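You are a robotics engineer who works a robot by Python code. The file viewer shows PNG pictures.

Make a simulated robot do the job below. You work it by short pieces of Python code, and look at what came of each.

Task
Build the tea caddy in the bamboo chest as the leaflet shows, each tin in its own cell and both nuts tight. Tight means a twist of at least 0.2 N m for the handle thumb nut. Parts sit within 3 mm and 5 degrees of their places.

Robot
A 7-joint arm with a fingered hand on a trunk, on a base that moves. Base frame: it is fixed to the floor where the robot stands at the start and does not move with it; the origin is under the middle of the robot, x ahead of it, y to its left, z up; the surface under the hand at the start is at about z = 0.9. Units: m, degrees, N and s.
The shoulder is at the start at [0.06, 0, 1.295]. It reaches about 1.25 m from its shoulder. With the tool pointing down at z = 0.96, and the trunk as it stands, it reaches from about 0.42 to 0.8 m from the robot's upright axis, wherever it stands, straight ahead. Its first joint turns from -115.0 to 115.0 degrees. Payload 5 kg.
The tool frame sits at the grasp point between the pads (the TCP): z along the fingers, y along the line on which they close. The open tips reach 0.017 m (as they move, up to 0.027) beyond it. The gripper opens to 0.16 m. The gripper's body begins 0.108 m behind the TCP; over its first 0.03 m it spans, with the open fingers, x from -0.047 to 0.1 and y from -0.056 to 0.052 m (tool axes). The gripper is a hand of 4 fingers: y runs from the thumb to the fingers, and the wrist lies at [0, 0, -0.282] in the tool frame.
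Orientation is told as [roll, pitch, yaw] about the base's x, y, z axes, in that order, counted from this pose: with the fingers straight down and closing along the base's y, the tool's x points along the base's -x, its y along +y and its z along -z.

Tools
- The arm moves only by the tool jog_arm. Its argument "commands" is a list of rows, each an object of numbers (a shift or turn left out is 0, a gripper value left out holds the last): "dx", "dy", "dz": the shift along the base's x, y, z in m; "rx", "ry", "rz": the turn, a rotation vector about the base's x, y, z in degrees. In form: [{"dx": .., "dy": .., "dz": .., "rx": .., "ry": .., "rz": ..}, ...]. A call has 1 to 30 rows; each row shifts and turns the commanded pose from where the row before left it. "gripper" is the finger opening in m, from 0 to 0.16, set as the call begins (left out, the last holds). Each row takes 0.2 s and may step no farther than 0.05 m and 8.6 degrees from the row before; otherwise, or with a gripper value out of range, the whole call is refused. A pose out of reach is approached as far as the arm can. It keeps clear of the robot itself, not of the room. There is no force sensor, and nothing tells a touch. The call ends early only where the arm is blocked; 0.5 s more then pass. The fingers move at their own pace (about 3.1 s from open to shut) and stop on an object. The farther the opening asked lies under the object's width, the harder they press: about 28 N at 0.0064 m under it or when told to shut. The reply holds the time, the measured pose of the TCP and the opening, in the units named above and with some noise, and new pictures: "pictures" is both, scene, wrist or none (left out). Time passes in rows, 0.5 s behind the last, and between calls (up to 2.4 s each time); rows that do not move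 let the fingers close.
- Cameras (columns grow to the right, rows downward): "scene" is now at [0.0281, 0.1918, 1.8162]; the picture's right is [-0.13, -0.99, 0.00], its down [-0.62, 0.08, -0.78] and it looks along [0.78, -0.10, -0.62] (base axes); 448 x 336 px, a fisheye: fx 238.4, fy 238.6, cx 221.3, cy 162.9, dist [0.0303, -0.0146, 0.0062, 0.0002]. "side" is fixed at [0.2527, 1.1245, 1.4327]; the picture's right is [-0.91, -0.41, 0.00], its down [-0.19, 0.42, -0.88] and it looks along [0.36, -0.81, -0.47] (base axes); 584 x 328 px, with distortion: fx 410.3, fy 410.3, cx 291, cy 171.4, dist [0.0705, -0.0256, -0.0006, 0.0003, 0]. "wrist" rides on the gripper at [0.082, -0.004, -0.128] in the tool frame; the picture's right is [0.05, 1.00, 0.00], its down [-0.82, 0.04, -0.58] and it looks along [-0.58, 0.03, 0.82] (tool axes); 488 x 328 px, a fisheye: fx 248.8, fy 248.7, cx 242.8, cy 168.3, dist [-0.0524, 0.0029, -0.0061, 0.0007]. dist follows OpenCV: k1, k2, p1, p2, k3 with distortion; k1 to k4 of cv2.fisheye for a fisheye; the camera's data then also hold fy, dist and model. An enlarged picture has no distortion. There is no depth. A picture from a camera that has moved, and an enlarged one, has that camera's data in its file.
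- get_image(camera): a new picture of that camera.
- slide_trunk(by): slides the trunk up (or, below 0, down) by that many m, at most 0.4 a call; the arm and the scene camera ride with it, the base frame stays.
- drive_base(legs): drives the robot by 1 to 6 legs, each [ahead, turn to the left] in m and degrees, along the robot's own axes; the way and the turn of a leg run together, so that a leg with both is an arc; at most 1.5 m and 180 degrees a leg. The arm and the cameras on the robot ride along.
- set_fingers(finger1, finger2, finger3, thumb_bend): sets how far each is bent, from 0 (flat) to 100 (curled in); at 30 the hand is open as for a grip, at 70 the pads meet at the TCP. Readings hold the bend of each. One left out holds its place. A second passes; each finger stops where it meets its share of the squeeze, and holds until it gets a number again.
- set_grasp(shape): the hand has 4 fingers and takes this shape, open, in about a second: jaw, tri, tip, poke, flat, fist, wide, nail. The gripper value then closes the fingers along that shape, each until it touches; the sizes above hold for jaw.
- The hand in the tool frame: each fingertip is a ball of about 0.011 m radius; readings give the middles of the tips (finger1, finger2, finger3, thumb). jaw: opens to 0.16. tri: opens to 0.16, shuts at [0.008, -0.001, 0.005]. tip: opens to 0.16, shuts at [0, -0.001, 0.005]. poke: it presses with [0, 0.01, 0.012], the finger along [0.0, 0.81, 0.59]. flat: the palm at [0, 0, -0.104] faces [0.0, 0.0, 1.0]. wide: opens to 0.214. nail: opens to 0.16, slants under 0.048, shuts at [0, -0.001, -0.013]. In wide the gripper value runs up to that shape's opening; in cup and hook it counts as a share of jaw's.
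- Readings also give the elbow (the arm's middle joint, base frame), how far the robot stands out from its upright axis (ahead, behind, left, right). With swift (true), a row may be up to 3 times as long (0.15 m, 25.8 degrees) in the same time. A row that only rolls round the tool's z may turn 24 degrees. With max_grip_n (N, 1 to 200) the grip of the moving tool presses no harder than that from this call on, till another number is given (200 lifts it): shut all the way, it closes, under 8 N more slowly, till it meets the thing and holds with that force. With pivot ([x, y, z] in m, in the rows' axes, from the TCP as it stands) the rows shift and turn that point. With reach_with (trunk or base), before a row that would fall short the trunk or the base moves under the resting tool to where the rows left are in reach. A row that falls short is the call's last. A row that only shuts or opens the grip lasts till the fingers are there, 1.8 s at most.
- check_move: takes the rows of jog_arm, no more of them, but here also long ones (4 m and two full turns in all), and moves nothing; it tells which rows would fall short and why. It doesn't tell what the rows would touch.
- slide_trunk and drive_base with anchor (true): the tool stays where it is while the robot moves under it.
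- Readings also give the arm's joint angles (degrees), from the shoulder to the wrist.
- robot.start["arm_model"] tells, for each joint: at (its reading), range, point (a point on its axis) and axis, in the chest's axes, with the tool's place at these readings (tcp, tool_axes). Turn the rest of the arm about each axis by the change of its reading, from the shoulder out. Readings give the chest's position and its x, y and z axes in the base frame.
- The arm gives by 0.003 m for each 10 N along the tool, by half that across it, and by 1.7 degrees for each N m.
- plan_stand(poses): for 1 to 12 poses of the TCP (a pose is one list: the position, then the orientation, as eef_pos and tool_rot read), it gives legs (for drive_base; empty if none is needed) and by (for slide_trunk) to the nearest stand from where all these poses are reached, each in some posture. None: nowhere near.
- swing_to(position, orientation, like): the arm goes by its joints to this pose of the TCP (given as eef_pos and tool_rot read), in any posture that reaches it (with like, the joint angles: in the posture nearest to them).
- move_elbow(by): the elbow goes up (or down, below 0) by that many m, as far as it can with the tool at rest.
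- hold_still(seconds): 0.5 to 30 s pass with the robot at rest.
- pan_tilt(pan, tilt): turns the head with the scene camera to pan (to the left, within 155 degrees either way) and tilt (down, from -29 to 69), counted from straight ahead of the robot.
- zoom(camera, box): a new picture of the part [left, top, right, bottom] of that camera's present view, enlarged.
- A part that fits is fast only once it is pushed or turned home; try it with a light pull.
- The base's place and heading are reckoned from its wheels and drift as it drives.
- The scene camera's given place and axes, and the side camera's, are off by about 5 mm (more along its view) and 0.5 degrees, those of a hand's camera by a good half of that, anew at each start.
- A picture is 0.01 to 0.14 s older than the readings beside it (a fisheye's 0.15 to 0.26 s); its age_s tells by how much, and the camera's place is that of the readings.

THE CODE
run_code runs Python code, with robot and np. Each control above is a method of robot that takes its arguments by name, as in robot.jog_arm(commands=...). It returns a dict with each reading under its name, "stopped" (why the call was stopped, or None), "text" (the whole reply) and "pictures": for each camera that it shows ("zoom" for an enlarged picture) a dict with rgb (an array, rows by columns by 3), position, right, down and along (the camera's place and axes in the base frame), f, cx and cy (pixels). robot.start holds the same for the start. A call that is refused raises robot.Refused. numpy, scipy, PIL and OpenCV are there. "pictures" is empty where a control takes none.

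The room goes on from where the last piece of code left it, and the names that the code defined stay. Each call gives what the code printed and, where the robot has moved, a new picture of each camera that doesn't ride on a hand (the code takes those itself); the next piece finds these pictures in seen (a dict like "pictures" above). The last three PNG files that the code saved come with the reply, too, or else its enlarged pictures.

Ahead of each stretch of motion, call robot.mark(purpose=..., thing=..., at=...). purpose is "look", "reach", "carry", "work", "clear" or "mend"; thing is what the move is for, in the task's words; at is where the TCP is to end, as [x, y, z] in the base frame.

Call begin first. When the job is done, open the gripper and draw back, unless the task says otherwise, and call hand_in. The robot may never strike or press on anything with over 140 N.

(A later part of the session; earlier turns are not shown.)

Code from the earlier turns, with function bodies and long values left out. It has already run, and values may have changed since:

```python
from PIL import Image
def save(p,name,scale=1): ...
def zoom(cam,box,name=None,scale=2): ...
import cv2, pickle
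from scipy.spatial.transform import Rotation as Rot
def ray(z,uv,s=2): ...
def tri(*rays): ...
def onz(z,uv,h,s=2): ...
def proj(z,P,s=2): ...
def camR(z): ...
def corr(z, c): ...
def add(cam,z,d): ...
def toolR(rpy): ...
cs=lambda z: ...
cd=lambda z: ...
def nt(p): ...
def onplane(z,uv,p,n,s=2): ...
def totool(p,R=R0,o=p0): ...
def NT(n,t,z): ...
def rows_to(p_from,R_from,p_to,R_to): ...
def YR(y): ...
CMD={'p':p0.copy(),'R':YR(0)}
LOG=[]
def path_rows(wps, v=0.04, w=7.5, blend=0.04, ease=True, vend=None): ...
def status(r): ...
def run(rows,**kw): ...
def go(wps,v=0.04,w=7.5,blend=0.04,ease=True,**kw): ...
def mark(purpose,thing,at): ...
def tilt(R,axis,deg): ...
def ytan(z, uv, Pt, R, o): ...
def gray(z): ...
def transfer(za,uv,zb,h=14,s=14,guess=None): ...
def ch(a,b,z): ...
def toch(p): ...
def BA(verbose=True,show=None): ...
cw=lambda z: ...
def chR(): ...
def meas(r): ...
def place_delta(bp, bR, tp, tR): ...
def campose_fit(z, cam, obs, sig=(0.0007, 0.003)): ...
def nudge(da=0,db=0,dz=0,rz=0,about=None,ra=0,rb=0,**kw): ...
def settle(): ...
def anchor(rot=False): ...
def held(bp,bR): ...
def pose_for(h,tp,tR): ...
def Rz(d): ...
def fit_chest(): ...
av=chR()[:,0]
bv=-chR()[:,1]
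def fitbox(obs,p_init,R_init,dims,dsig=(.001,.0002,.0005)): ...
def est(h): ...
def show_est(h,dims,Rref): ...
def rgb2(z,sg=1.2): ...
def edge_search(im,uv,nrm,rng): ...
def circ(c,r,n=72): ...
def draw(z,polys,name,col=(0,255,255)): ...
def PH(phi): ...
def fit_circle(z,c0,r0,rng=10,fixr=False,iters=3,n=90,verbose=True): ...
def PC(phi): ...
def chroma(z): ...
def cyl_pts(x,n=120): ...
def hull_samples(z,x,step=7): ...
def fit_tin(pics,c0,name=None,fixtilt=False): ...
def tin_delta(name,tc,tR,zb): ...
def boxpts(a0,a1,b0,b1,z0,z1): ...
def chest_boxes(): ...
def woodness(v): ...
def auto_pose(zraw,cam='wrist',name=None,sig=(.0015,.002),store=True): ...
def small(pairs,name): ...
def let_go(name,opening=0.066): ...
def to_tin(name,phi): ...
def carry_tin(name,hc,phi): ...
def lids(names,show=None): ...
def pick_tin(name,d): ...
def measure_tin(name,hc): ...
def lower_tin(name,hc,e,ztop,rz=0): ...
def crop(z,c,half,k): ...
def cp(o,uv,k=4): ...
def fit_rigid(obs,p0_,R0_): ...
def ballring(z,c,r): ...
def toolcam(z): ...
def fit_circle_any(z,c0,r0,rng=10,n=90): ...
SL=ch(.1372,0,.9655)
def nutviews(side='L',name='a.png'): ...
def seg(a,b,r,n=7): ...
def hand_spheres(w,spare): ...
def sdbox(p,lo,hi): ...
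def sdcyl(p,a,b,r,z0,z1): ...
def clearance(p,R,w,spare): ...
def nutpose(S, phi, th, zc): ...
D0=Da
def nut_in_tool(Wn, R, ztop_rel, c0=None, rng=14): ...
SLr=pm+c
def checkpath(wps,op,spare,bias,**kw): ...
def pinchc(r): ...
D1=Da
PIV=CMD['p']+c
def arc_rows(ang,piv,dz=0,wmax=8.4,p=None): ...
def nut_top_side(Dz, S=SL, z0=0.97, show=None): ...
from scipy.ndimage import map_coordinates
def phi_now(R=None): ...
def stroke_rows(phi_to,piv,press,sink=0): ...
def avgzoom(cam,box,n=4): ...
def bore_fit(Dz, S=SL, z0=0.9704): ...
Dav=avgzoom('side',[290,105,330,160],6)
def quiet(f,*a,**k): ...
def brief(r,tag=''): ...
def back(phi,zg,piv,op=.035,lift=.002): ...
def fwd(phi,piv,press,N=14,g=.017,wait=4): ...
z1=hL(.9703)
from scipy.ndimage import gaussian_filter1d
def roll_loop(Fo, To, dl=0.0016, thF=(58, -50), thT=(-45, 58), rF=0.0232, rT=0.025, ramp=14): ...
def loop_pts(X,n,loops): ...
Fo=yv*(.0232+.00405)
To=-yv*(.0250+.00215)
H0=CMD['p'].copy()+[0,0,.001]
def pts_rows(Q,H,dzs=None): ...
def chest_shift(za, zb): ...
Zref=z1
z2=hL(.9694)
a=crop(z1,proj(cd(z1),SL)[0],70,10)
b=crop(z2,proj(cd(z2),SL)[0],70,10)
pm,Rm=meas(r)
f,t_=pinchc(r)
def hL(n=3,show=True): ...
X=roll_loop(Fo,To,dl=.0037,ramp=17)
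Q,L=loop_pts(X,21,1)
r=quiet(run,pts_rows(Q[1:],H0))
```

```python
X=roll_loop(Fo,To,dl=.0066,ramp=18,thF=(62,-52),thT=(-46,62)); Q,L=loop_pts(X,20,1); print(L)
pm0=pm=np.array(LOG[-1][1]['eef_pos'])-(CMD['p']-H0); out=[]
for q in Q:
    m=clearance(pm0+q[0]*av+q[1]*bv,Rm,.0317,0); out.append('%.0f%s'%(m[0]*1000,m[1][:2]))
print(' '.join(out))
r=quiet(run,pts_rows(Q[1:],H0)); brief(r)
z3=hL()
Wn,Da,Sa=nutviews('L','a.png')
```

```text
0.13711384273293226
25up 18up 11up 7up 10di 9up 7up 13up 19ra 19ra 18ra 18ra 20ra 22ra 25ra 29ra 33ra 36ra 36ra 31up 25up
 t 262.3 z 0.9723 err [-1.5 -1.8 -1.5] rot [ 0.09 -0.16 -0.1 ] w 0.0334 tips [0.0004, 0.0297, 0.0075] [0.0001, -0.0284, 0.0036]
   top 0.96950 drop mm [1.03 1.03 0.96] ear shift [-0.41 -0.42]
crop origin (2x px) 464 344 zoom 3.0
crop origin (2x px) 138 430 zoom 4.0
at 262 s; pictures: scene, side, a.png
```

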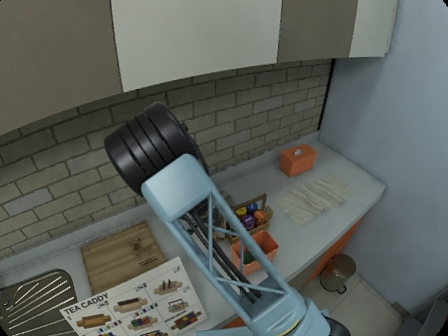

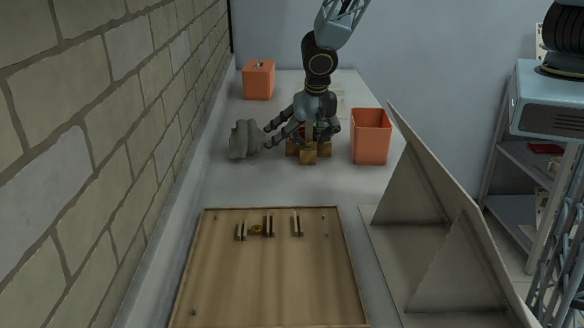

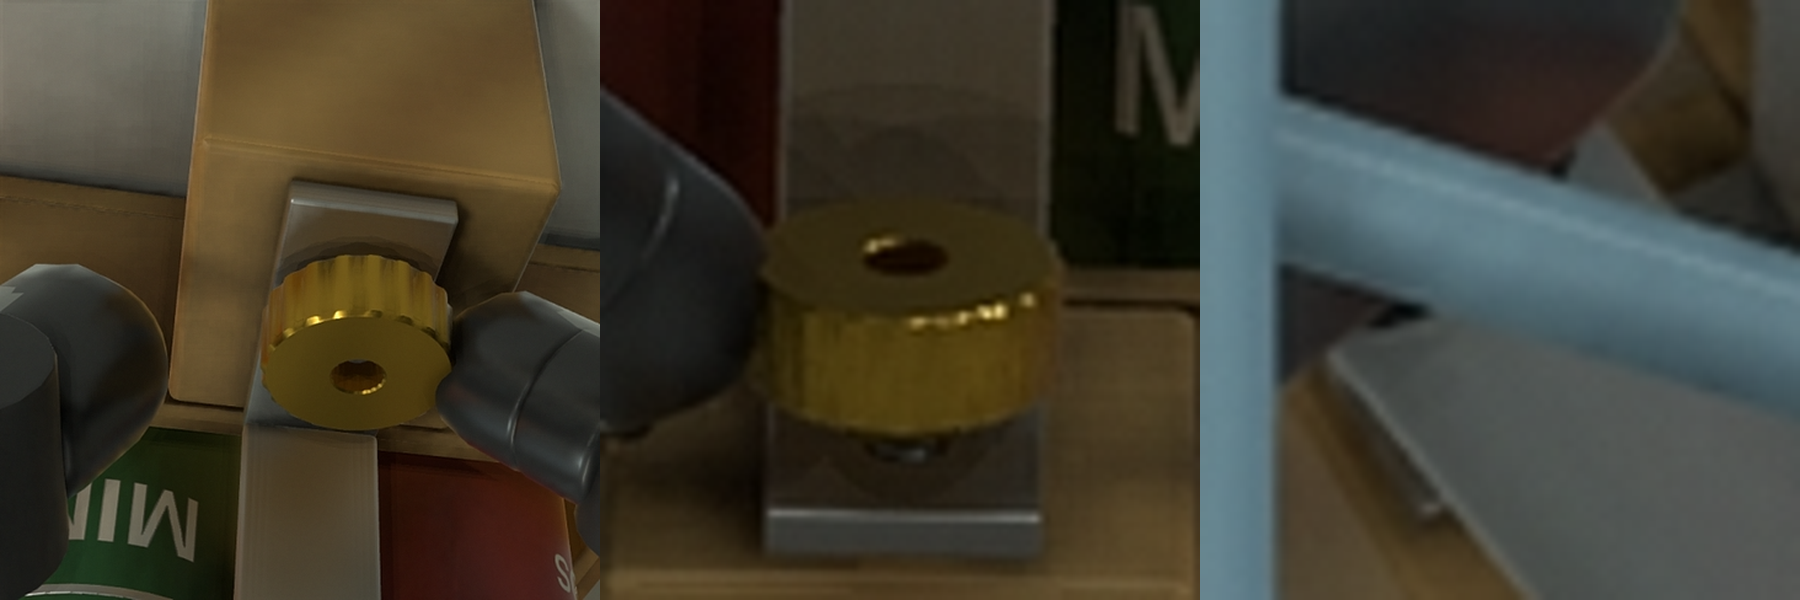

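```python
def roll_loop(Fo,To,dF=.0075,dT=.0056,thF=(62,-52),thT=(-46,62),rF=.0232,rT=.0250,ramp=18):
    def arc(t0,t1,r0,sb,O,dl):
        t=np.linspace(t0,t1,120); e=np.minimum(np.abs(t-t0),np.abs(t-t1))/ramp; e=np.clip(e,0,1); e=e*(2-e)
        rho=r0+.0005-(.0005+dl)*e
        return np.c_[rho*np.sin(np.radians(t)),sb*rho*np.cos(np.radians(t))]-O
    A=arc(*thF,rF,1,np.array(Fo),dF); B=arc(*thT,rT,-1,np.array(To),dT)
    X=np.vstack([A,B,A[:1]]); s=np.r_[0,np.cumsum(np.linalg.norm(np.diff(X,axis=0),axis=1))]
    u=np.linspace(0,s[-1],600,endpoint=False); X=np.c_[np.interp(u,s,X[:,0]),np.interp(u,s,X[:,1])]
    X=gaussian_filter1d(X,.0012/(s[-1]/600),axis=0,mode='wrap')
    i0=np.argmin(np.linalg.norm(X[:250]-A[np.argmin(np.abs(np.linspace(*thF,120)))],axis=1))
    return np.roll(X,-i0,0)
X=roll_loop(Fo,To); Q,L=loop_pts(X,20,3); print(L,len(Q))
r=quiet(run,pts_rows(Q[1:],H0,np.linspace(0,-.0004,len(Q)-1))); brief(r)
z3=hL()
Wn,Da,Sa=nutviews('L','a.png')
```

```text
0.13622063975351786 61
 t 275.3 z 0.9731 err [-0.1 -1.3 -0.3] rot [ 0.04 -0.08 -0.14] w 0.0326 tips [-0.0002, 0.0297, 0.0069] [0.0003, -0.0286, 0.0041]
   top 0.96805 drop mm [2.66 2.52 2.74] ear shift [-0.44 -0.44]
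crop origin (2x px) 464 344 zoom 3.0
crop origin (2x px) 136 430 zoom 4.0
at 275 s; pictures: scene, side, a.png
```

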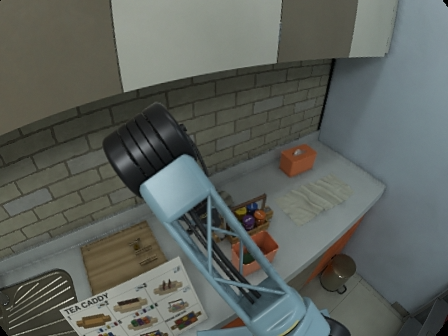

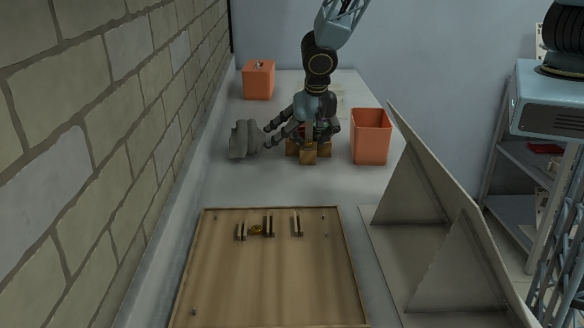

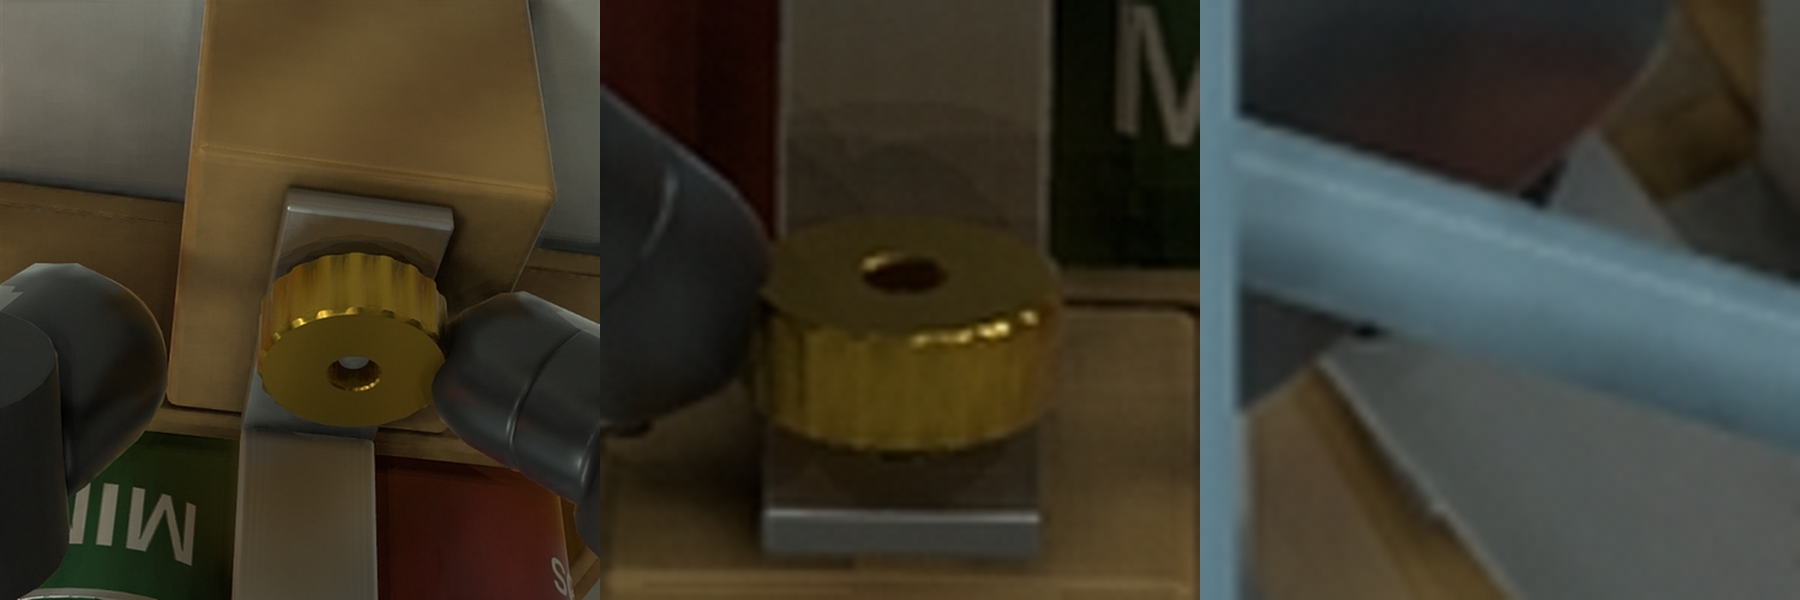

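```python
Q,L=loop_pts(X,20,1)
r=quiet(run,pts_rows(Q[1:],H0,np.linspace(-.0004,-.001,len(Q)-1))); brief(r); z3=hL()
r=quiet(run,pts_rows(Q[1:],H0,np.linspace(-.001,-.0012,len(Q)-1))); brief(r); z4=hL()
Wn,Da,Sa=nutviews('L','a.png')
```

```text
t 279.8 z 0.9729 err [ 0.3 -1.4  0.1] rot [-0.09 -0.05 -0.28] w 0.0327 tips [-0.0007, 0.0296, 0.0072] [0.0003, -0.0286, 0.0041]
   top 0.96765 drop mm [2.77 2.9  3.15] ear shift [-0.46 -0.44]
 t 284.3 z 0.9736 err [-0.2 -0.9  1. ] rot [-0.05 -0.13 -0.14] w 0.0311 tips [0.0, 0.0303, 0.0067] [0.0003, -0.0286, 0.0041]
   top 0.96730 drop mm [2.97 3.4  3.62] ear shift [-0.43 -0.45]
crop origin (2x px) 464 344 zoom 3.0
crop origin (2x px) 136 428 zoom 4.0
at 284 s; pictures: scene, side, a.png
```

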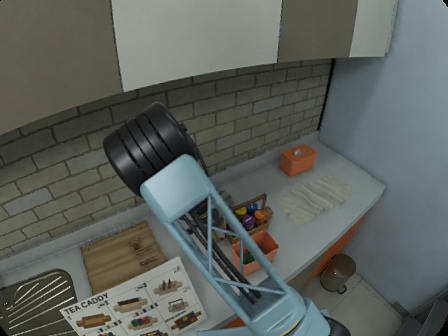

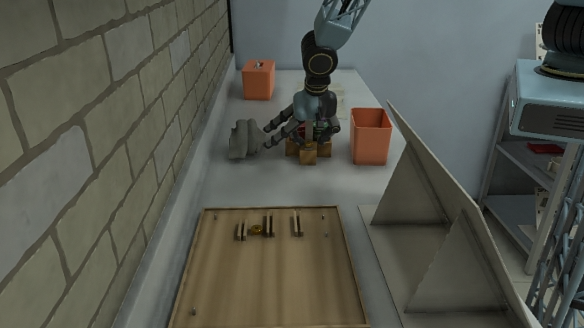

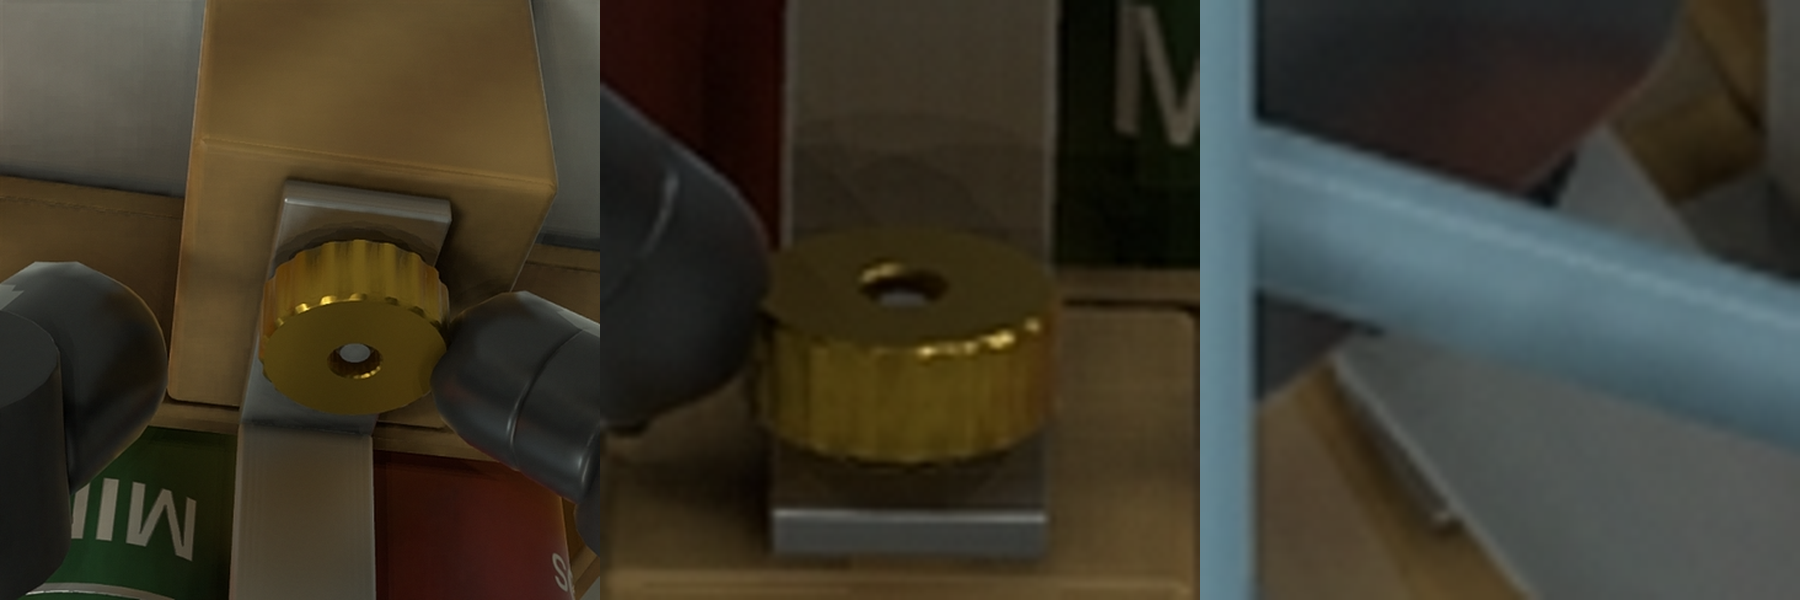

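```python
print(robot.zoom(camera='side',box=[300,135,320,150])['text'][:300])
za=avgzoom('side',[290,105,330,160],10)
a=crop(za,proj(cd(za),np.r_[SL[:2],.959])[0],64,12); b=crop(z2,proj(cd(z2),np.r_[SL[:2],.959])[0],64,12)
Image.fromarray(np.clip((np.hstack([a,b])/255.)**.7*400,0,255).astype(np.uint8)).save('a.png')
Wz=avgzoom('wrist',[225,105,290,165],3); Image.fromarray(np.clip((Wz['rgb']/255.)**.7*330,0,255).astype(np.uint8)).resize((976,976),Image.LANCZOS).save('b.png')
zb=avgzoom('side',[236,215,276,240],6); Image.fromarray(np.clip((zb['rgb']/255.)**.7*330,0,255).astype(np.uint8)).resize((1168,656),Image.LANCZOS).save('c.png')
```

```text
15.35 times; it has an f, cx and cy of its own
crop origin (2x px) 500 406 zoom 6.0
crop origin (2x px) 500 406 zoom 6.0
at 284 s; pictures: a.png, b.png, c.png
```

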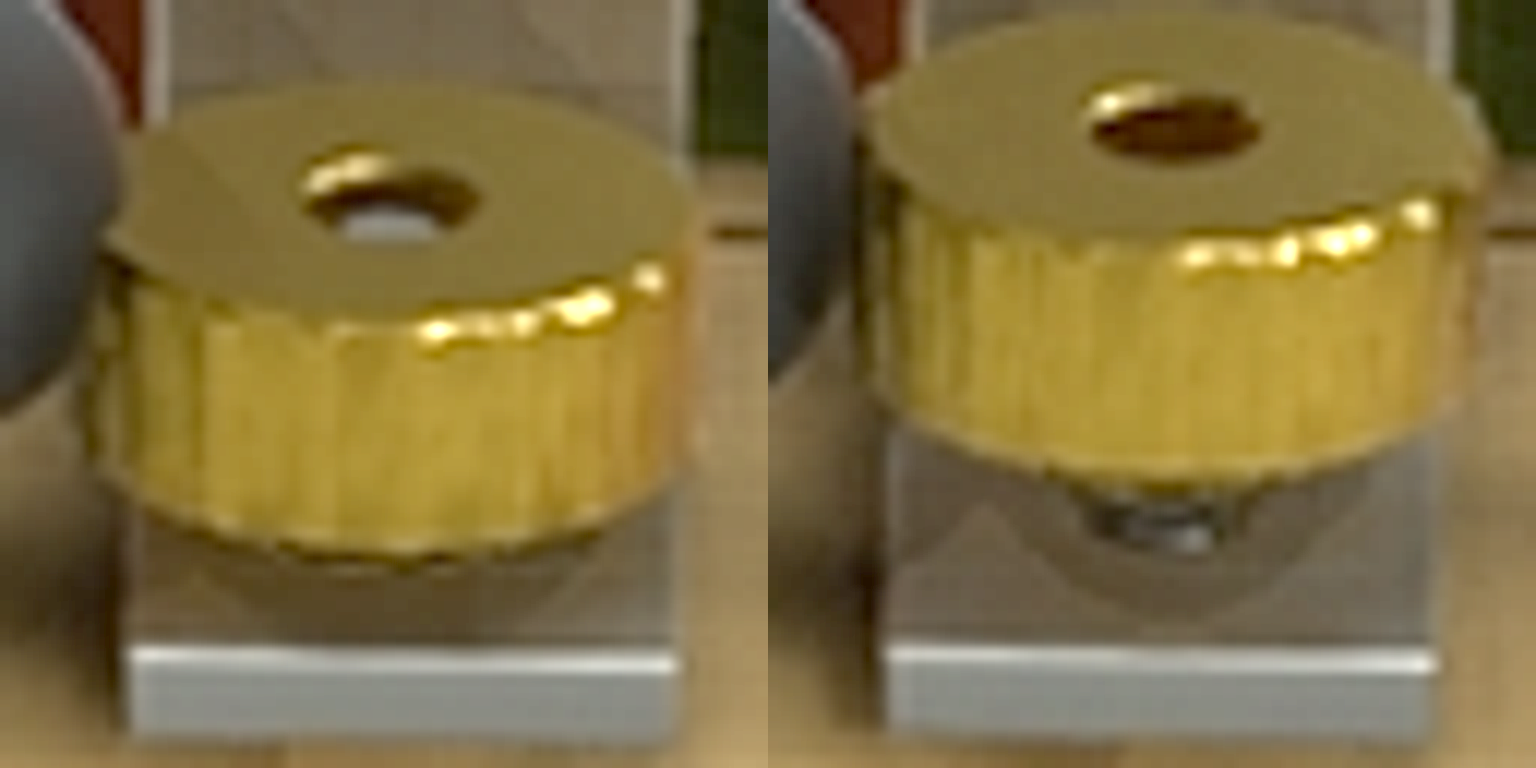

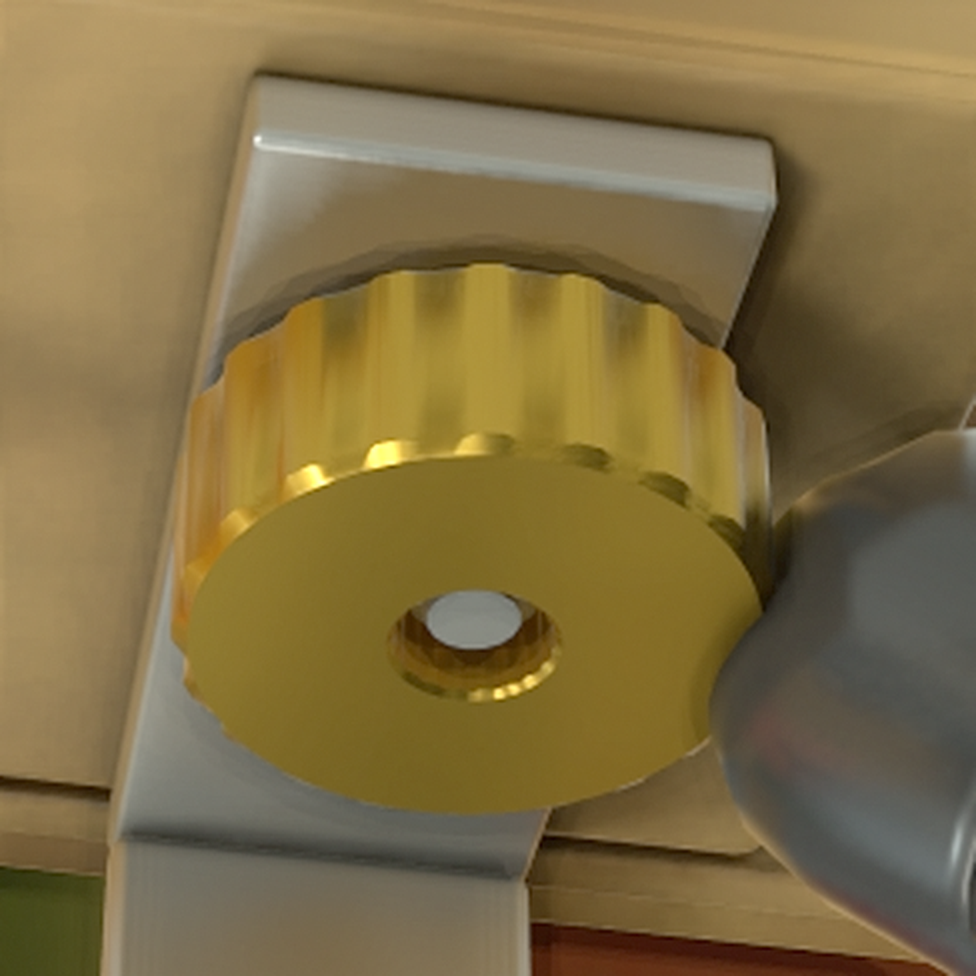

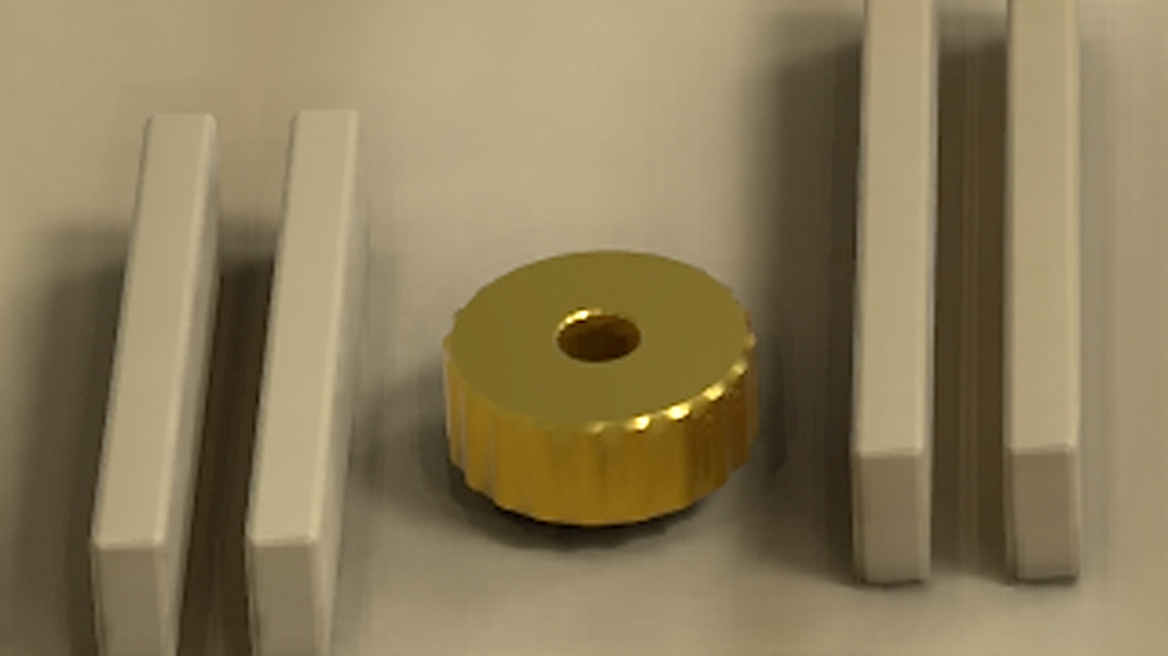

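```python
def hL(n=4):
    z=avgzoom('side',[290,105,330,160],n); cam=cd(z)
    im=cv2.resize(np.asarray(z['rgb']).astype(np.float32),None,fx=2,fy=2,interpolation=cv2.INTER_CUBIC); return z,nut_z(z)
def nut_z(z):
    # nut's top height from the lower front edge of the knurl and the top's back edge (brass against steel)
    cam=cd(z); im=cv2.resize(np.asarray(z['rgb']).astype(np.float32),None,fx=2,fy=2,interpolation=cv2.INTER_CUBIC)
    s=cv2.GaussianBlur((im[...,1]-im[...,2])/(im[...,1]+im[...,2]+8),(0,0),.8)
    c0=proj(cam,np.r_[SL[:2],.97055])[0]; k=np.linalg.norm(proj(cam,np.r_[SL[:2],.97155])[0]-c0)
    ys=np.arange(c0[1]-9*k,c0[1]+24*k,.1); pr=np.mean([map_coordinates(s,[ys,np.full_like(ys,x)],order=3) for x in c0[0]+np.arange(-10,11.)],0)
    d=np.gradient(pr); o=[]
    for sg,m in((1,ys<c0[1]+1.2*k),(-1,ys>c0[1]+12*k)):
        dd=np.where(m,d*sg,0)
        if sg==1: i=np.argmax(dd>0.6*dd.max()); i=i+np.argmax(dd[i:i+25])
        else: i=np.argmax(dd)
        mm=(dd>.5*dd[i])&(np.abs(ys-ys[i])<2.5); o.append((ys[mm]*dd[mm]).sum()/dd[mm].sum())
    return (np.array(o)-c0[1])/k
ref=nut_z(D0)
for nm,z in(('D1',D1),('Dav',Dav),('z2',z2),('z3',z3),('z4',z4),('za',za)): print(nm,np.round(nut_z(z)-ref,2))
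r=quiet(run,pts_rows(Q[1:],H0,np.linspace(-.001,-.001,len(Q)-1))); brief(r); z5,h=hL(6); print(np.round(h-ref,2),chest_shift(Zref,z5))
Wn,Da,Sa=nutviews('L','a.png')
```

```text
D1 [-0.16  0.04]
Dav [0.05 0.13]
z2 [-4.03  0.07]
z3 [-1.34  2.73]
z4 [-0.88  3.11]
za [-0.85  3.11]
 t 288.8 z 0.9728 err [-0.  -0.8  0. ] rot [ 0.04 -0.08 -0.24] w 0.0324 tips [-0.0001, 0.0281, 0.0065] [0.0003, -0.0286, 0.0041]
[-0.35  3.59] [-0.37 -0.41]
crop origin (2x px) 464 344 zoom 3.0
crop origin (2x px) 136 428 zoom 4.0
at 289 s; pictures: scene, side, a.png
```

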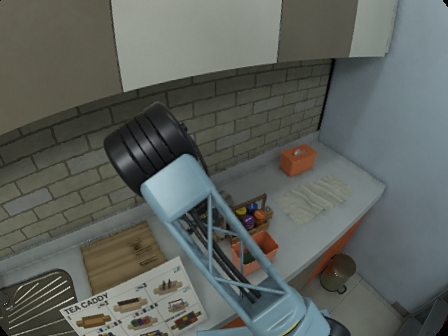

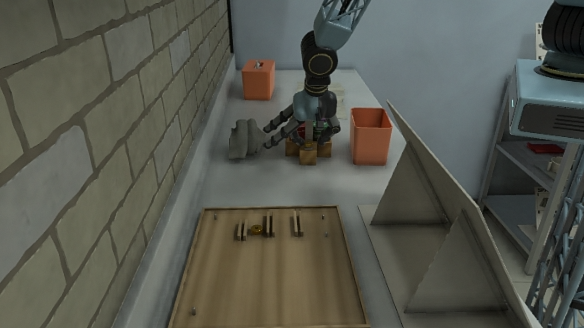

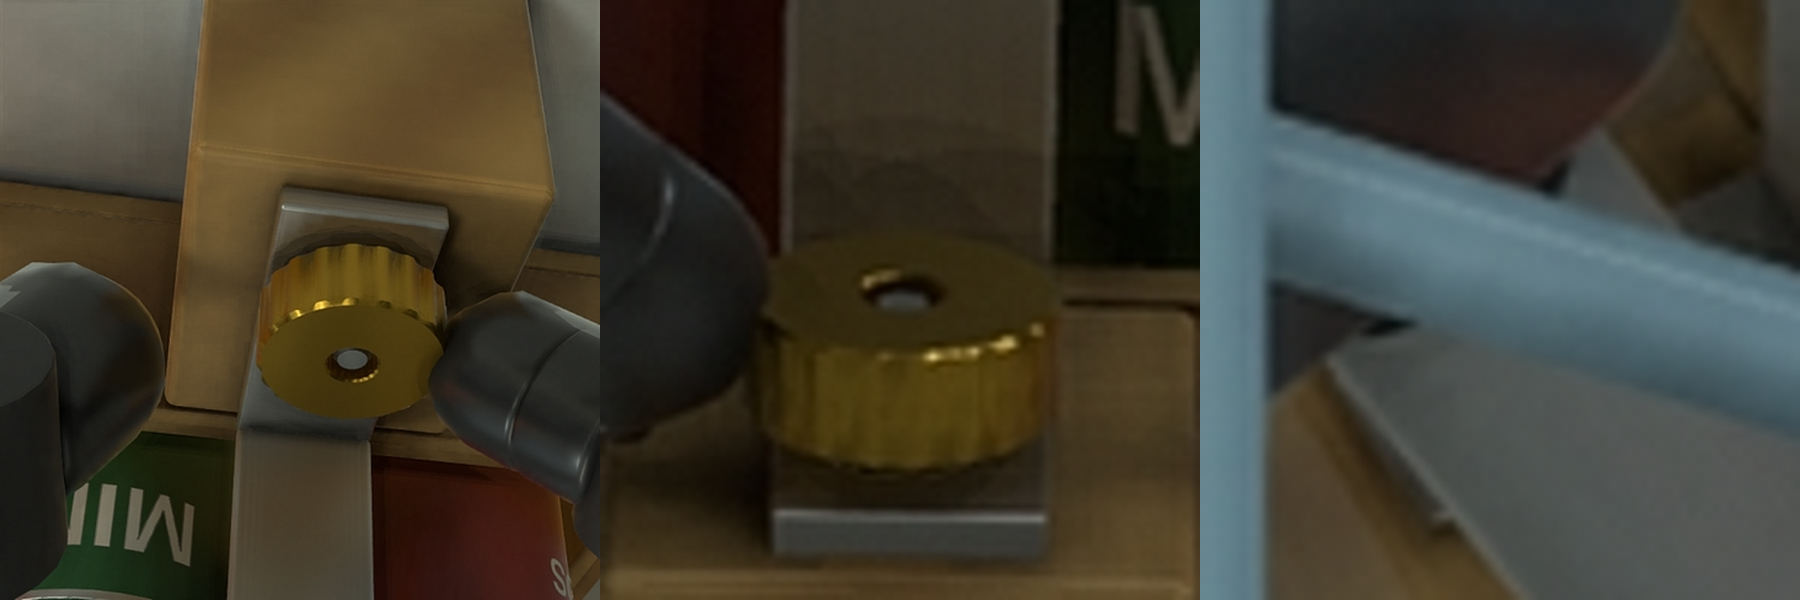

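```python
hprev=h.copy()
for i in range(4):
    r=quiet(run,pts_rows(Q[1:],H0,np.full(len(Q)-1,-.001))); brief(r); z6,h=hL(6); d=h-hprev; hprev=h.copy()
    print('  sank',np.round(d,2),'total',np.round(h-ref,2),chest_shift(Zref,z6))
    if r['stopped'] or d.mean()<.3: break
Wn,Da,Sa=nutviews('L','a.png')
```

```text
t 293.3 z 0.9732 err [ 0.4 -1.3  0.4] rot [-0.14 -0.17 -0.14] w 0.0323 tips [-0.0001, 0.0281, 0.0065] [0.0003, -0.0286, 0.0041]
  sank [0.03 0.16] total [-0.32  3.74] [-0.39 -0.41]
crop origin (2x px) 464 344 zoom 3.0
crop origin (2x px) 138 428 zoom 4.0
at 293 s; pictures: scene, side, a.png
```

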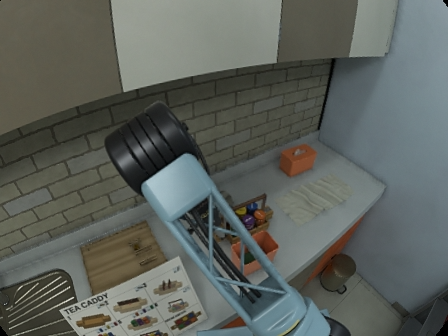

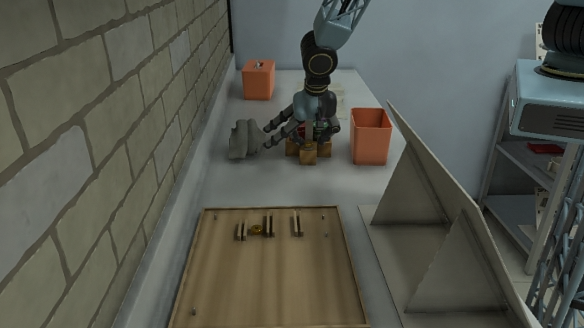

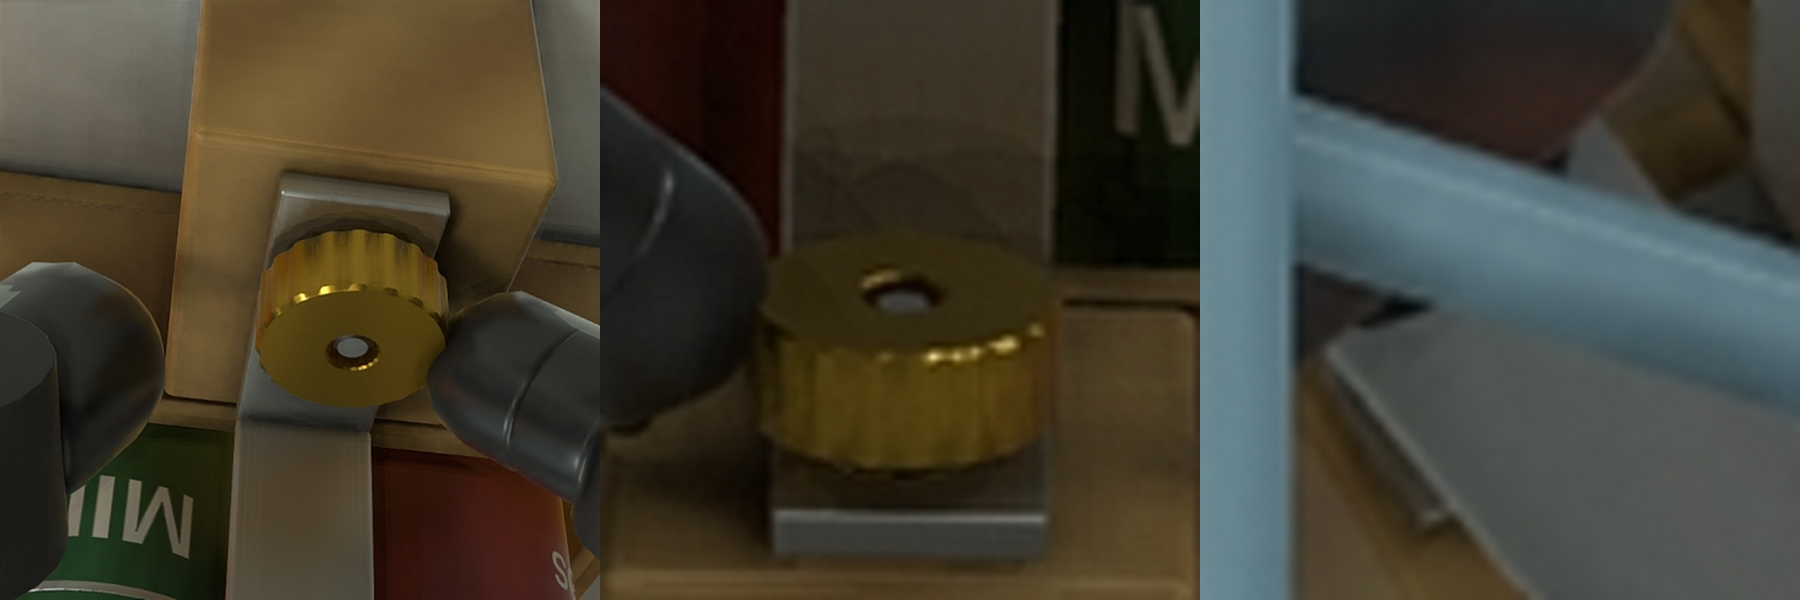

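```python
PIV=PIV+.0003*bv
pT,RT=nutpose(PIV,30,22,0); pT[2]=.9693
pmid_,Rmid=nutpose(PIV,14,22,0); pmid_[2]=.9715
print(nutpose(PIV,6,22,0)[0][:2],H0)
checkpath([(pmid_,Rmid),(pT,RT)],.033,0,np.array([.0015,.002,0]),v=.006,w=7.5,blend=.004)
r=quiet(go,[(pmid_,Rmid),(pT,RT)],v=.006,w=7.5,blend=.004); brief(r)
Wn,Da,Sa=nutviews('L','a.png')
pm,Rm=meas(r)
c,rr,o=nut_in_tool(Wn,Rm,.9666-pm[2],SLr-pm); print(c,rr,pm+c)
f,t_=pinchc(r); print('finger',f,'thumb',t_,'mid-nut',((f+t_)/2-(pm+c))*1000)
```

```text
[0.6513 0.1324] [0.6518 0.1327 0.9738]
24di 23up 19up 16up 14up 13up
 t 294.9 z 0.9693 err [-0.6 -2.7  0. ] rot [-0.    0.   -0.38] w 0.0311 tips [-0.0001, 0.0266, 0.0057] [0.0003, -0.0286, 0.0041]
crop origin (2x px) 464 344 zoom 3.0
crop origin (2x px) 138 428 zoom 4.0
[-0.0002 -0.0013 -0.0027] 0.011927480100165278 [0.6497 0.1283 0.9666]
finger [0.6684 0.1489 0.9641] thumb [0.6329 0.1066 0.9654] mid-nut [ 0.9    -0.5974 -1.8807]
at 295 s; pictures: scene, side, a.png
```

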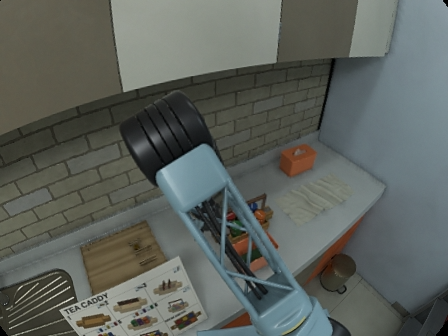

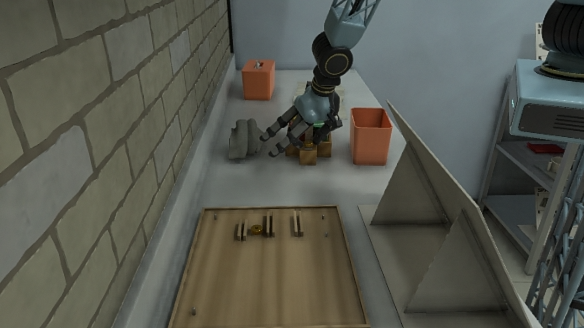

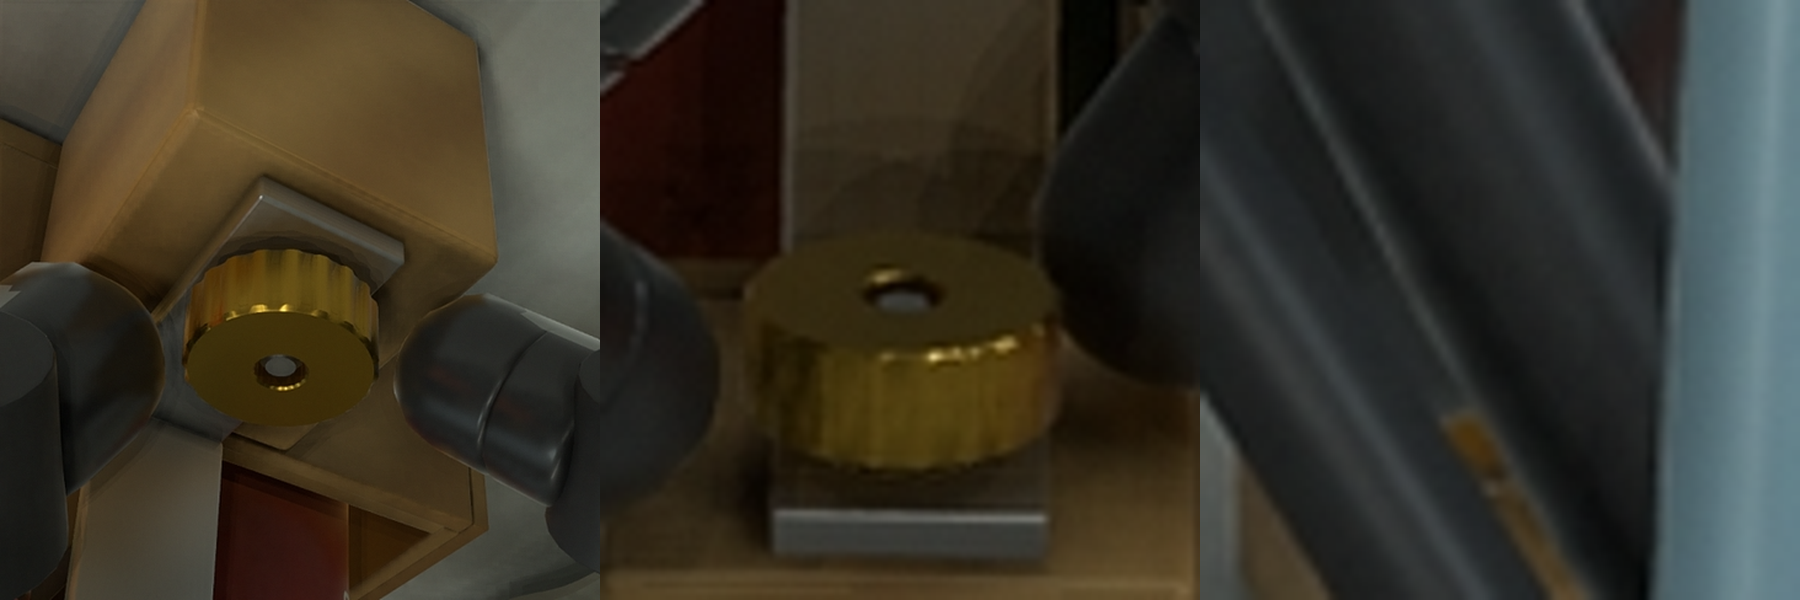

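```python
def flutes(r,ztop=.9666,S=None,n=2,save_=None):
    S=SLr if S is None else S
    pm,Rm=meas(r); W=avgzoom('wrist',[205,95,285,175],n)
    c,rr,o=nut_in_tool(W,Rm,ztop-pm[2],S-pm,rng=30)
    im=cv2.resize(np.asarray(W['rgb']).astype(np.float32),None,fx=2,fy=2,interpolation=cv2.INTER_CUBIC)
    s=cv2.GaussianBlur(im[...,1]-im[...,2],(0,0),1.0)
    v=np.array(o['position'])-c; a0=np.degrees(np.arctan2(v[1],v[0])); al=a0+np.arange(-54,54,.5); zs=np.arange(.001,-.0125,-.00005)
    P_=c[None,None]+np.stack(np.broadcast_arrays(.012*np.cos(np.radians(al))[None],.012*np.sin(np.radians(al))[None],zs[:,None]),-1)
    uv=proj(o,P_.reshape(-1,3)); U=map_coordinates(s,[uv[:,1],uv[:,0]],order=1).reshape(len(zs),len(al))
    m=zs<-.0075; d=-np.gradient(U,axis=0)[m]; d=np.clip(d,0,None)**3; e=(d*zs[m][:,None]).sum(0)/d.sum(0)
    e=-(e-np.polyval(np.polyfit(al-a0,e,3),al-a0)); F=(e*np.exp(1j*20*np.radians(al))).mean()*2
    ph=(np.degrees(np.angle(F))/20)%18
    if save_ is not None: save_.append(np.stack([map_coordinates(im[...,k],[uv[:,1],uv[:,0]],order=1).reshape(len(zs),len(al)) for k in range(3)],-1))
    return ph,abs(F)*1000,pm+c,rr,W
sv=[]; o_=flutes(LOG[-1][1],save_=sv); print(o_[:4]); o_=flutes(LOG[-1][1],save_=sv); print(o_[:4])
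Image.fromarray(np.clip(np.hstack(sv)*1.5,0,255).astype(np.uint8)).resize((1296,540)).save('b.png')
```

```text
(np.float64(11.12252251167348), np.float64(0.2278124527579178), array([0.6499, 0.1283, 0.9666]), np.float64(0.011968307524619927))
(np.float64(11.165071293182816), np.float64(0.21923133377196757), array([0.6499, 0.1283, 0.9666]), np.float64(0.011970644945440704))
at 295 s; pictures: b.png
```

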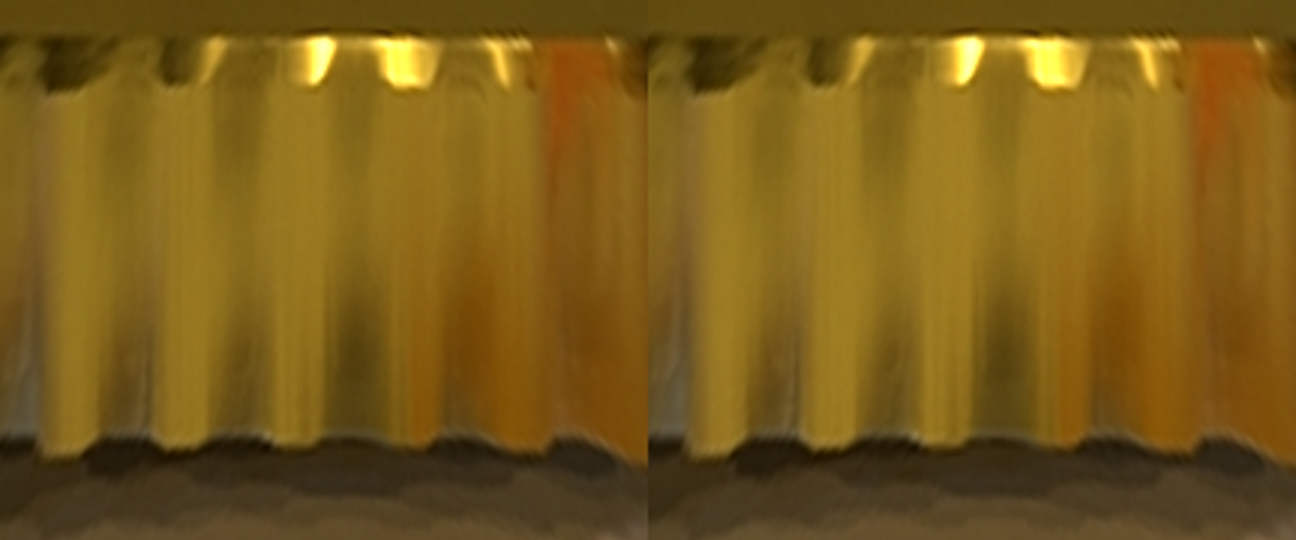

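```python
def rep(r,ph_prev,step,ztop=.9666,S=None):
    ph,amp,c,rr,W=flutes(r,ztop,S); d=(ph_prev-ph+3)%18-3
    print('    phi %.0f  flute %.1f amp %.2f  nut turned %.1f of %.0f'%(phi_now(),ph,amp,d,step),'centre',np.round(c,4),'r %.4f'%rr); return ph,W
mark('work','left thumb nut',list(np.round(pm,4)))
r=quiet(run,[{'dz':-.0006},{},{},{},{},{}],gripper=0.012,max_grip_n=26); brief(r,'pinch'); ph,W=rep(r,11.15,0); Ws=[W]
def twist(ang,piv): 
    p=CMD['p'].copy(); rows=[]
    for f_ in(.5,.5):
        D=Rot.from_euler('z',ang*f_,degrees=True).as_matrix(); v_=p-piv; v_[2]=0; d=D@v_-v_
        rows.append(dict(dx=float(d[0]),dy=float(d[1]),rz=float(ang*f_))); p=p+d
    return rows
for i in range(2):
    r=quiet(run,twist(-13,PIV)); brief(r,'twist'); ph,W=rep(r,ph,13); Ws.append(W)
z6,h=hL(4); print(np.round(h-ref,2),chest_shift(Zref,z6))
Image.fromarray(np.hstack([np.clip(w['rgb']*1.3,0,255).astype(np.uint8) for w in Ws])).save('b.png')
Wn,Da,Sa=nutviews('L','a.png')
```

```text
pinch t 296.8 z 0.9694 err [-1.5 -3.2  0.7] rot [-0.22  0.17 -0.49] w 0.0221 tips [0.0003, 0.0211, 0.0059] [0.0001, -0.0246, 0.004]
    phi 30  flute 10.3 amp 0.23  nut turned 0.9 of 0 centre [0.6504 0.1268 0.9666] r 0.0120
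twist t 297.7 z 0.9692 err [-0.6 -2.3  0.5] rot [ 0.08  0.06 -0.48] w 0.0224 tips [-0.0001, 0.0194, 0.0051] [-0.0004, -0.0235, 0.0048]
    phi 17  flute 9.7 amp 0.18  nut turned 0.6 of 13 centre [0.6512 0.1265 0.9666] r 0.0120
twist t 298.6 z 0.9691 err [-0.8 -2.2  0.4] rot [ 0.09  0.04 -0.18] w 0.0206 tips [0.0003, 0.0187, 0.0043] [0.0001, -0.0229, 0.004]
    phi 4  flute 4.4 amp 0.19  nut turned 5.3 of 13 centre [0.6508 0.1264 0.9666] r 0.0121
[-0.38  3.78] [-0.47 -0.48]
crop origin (2x px) 464 344 zoom 3.0
crop origin (2x px) 136 428 zoom 4.0
at 299 s; pictures: scene, side, b.png, a.png
```

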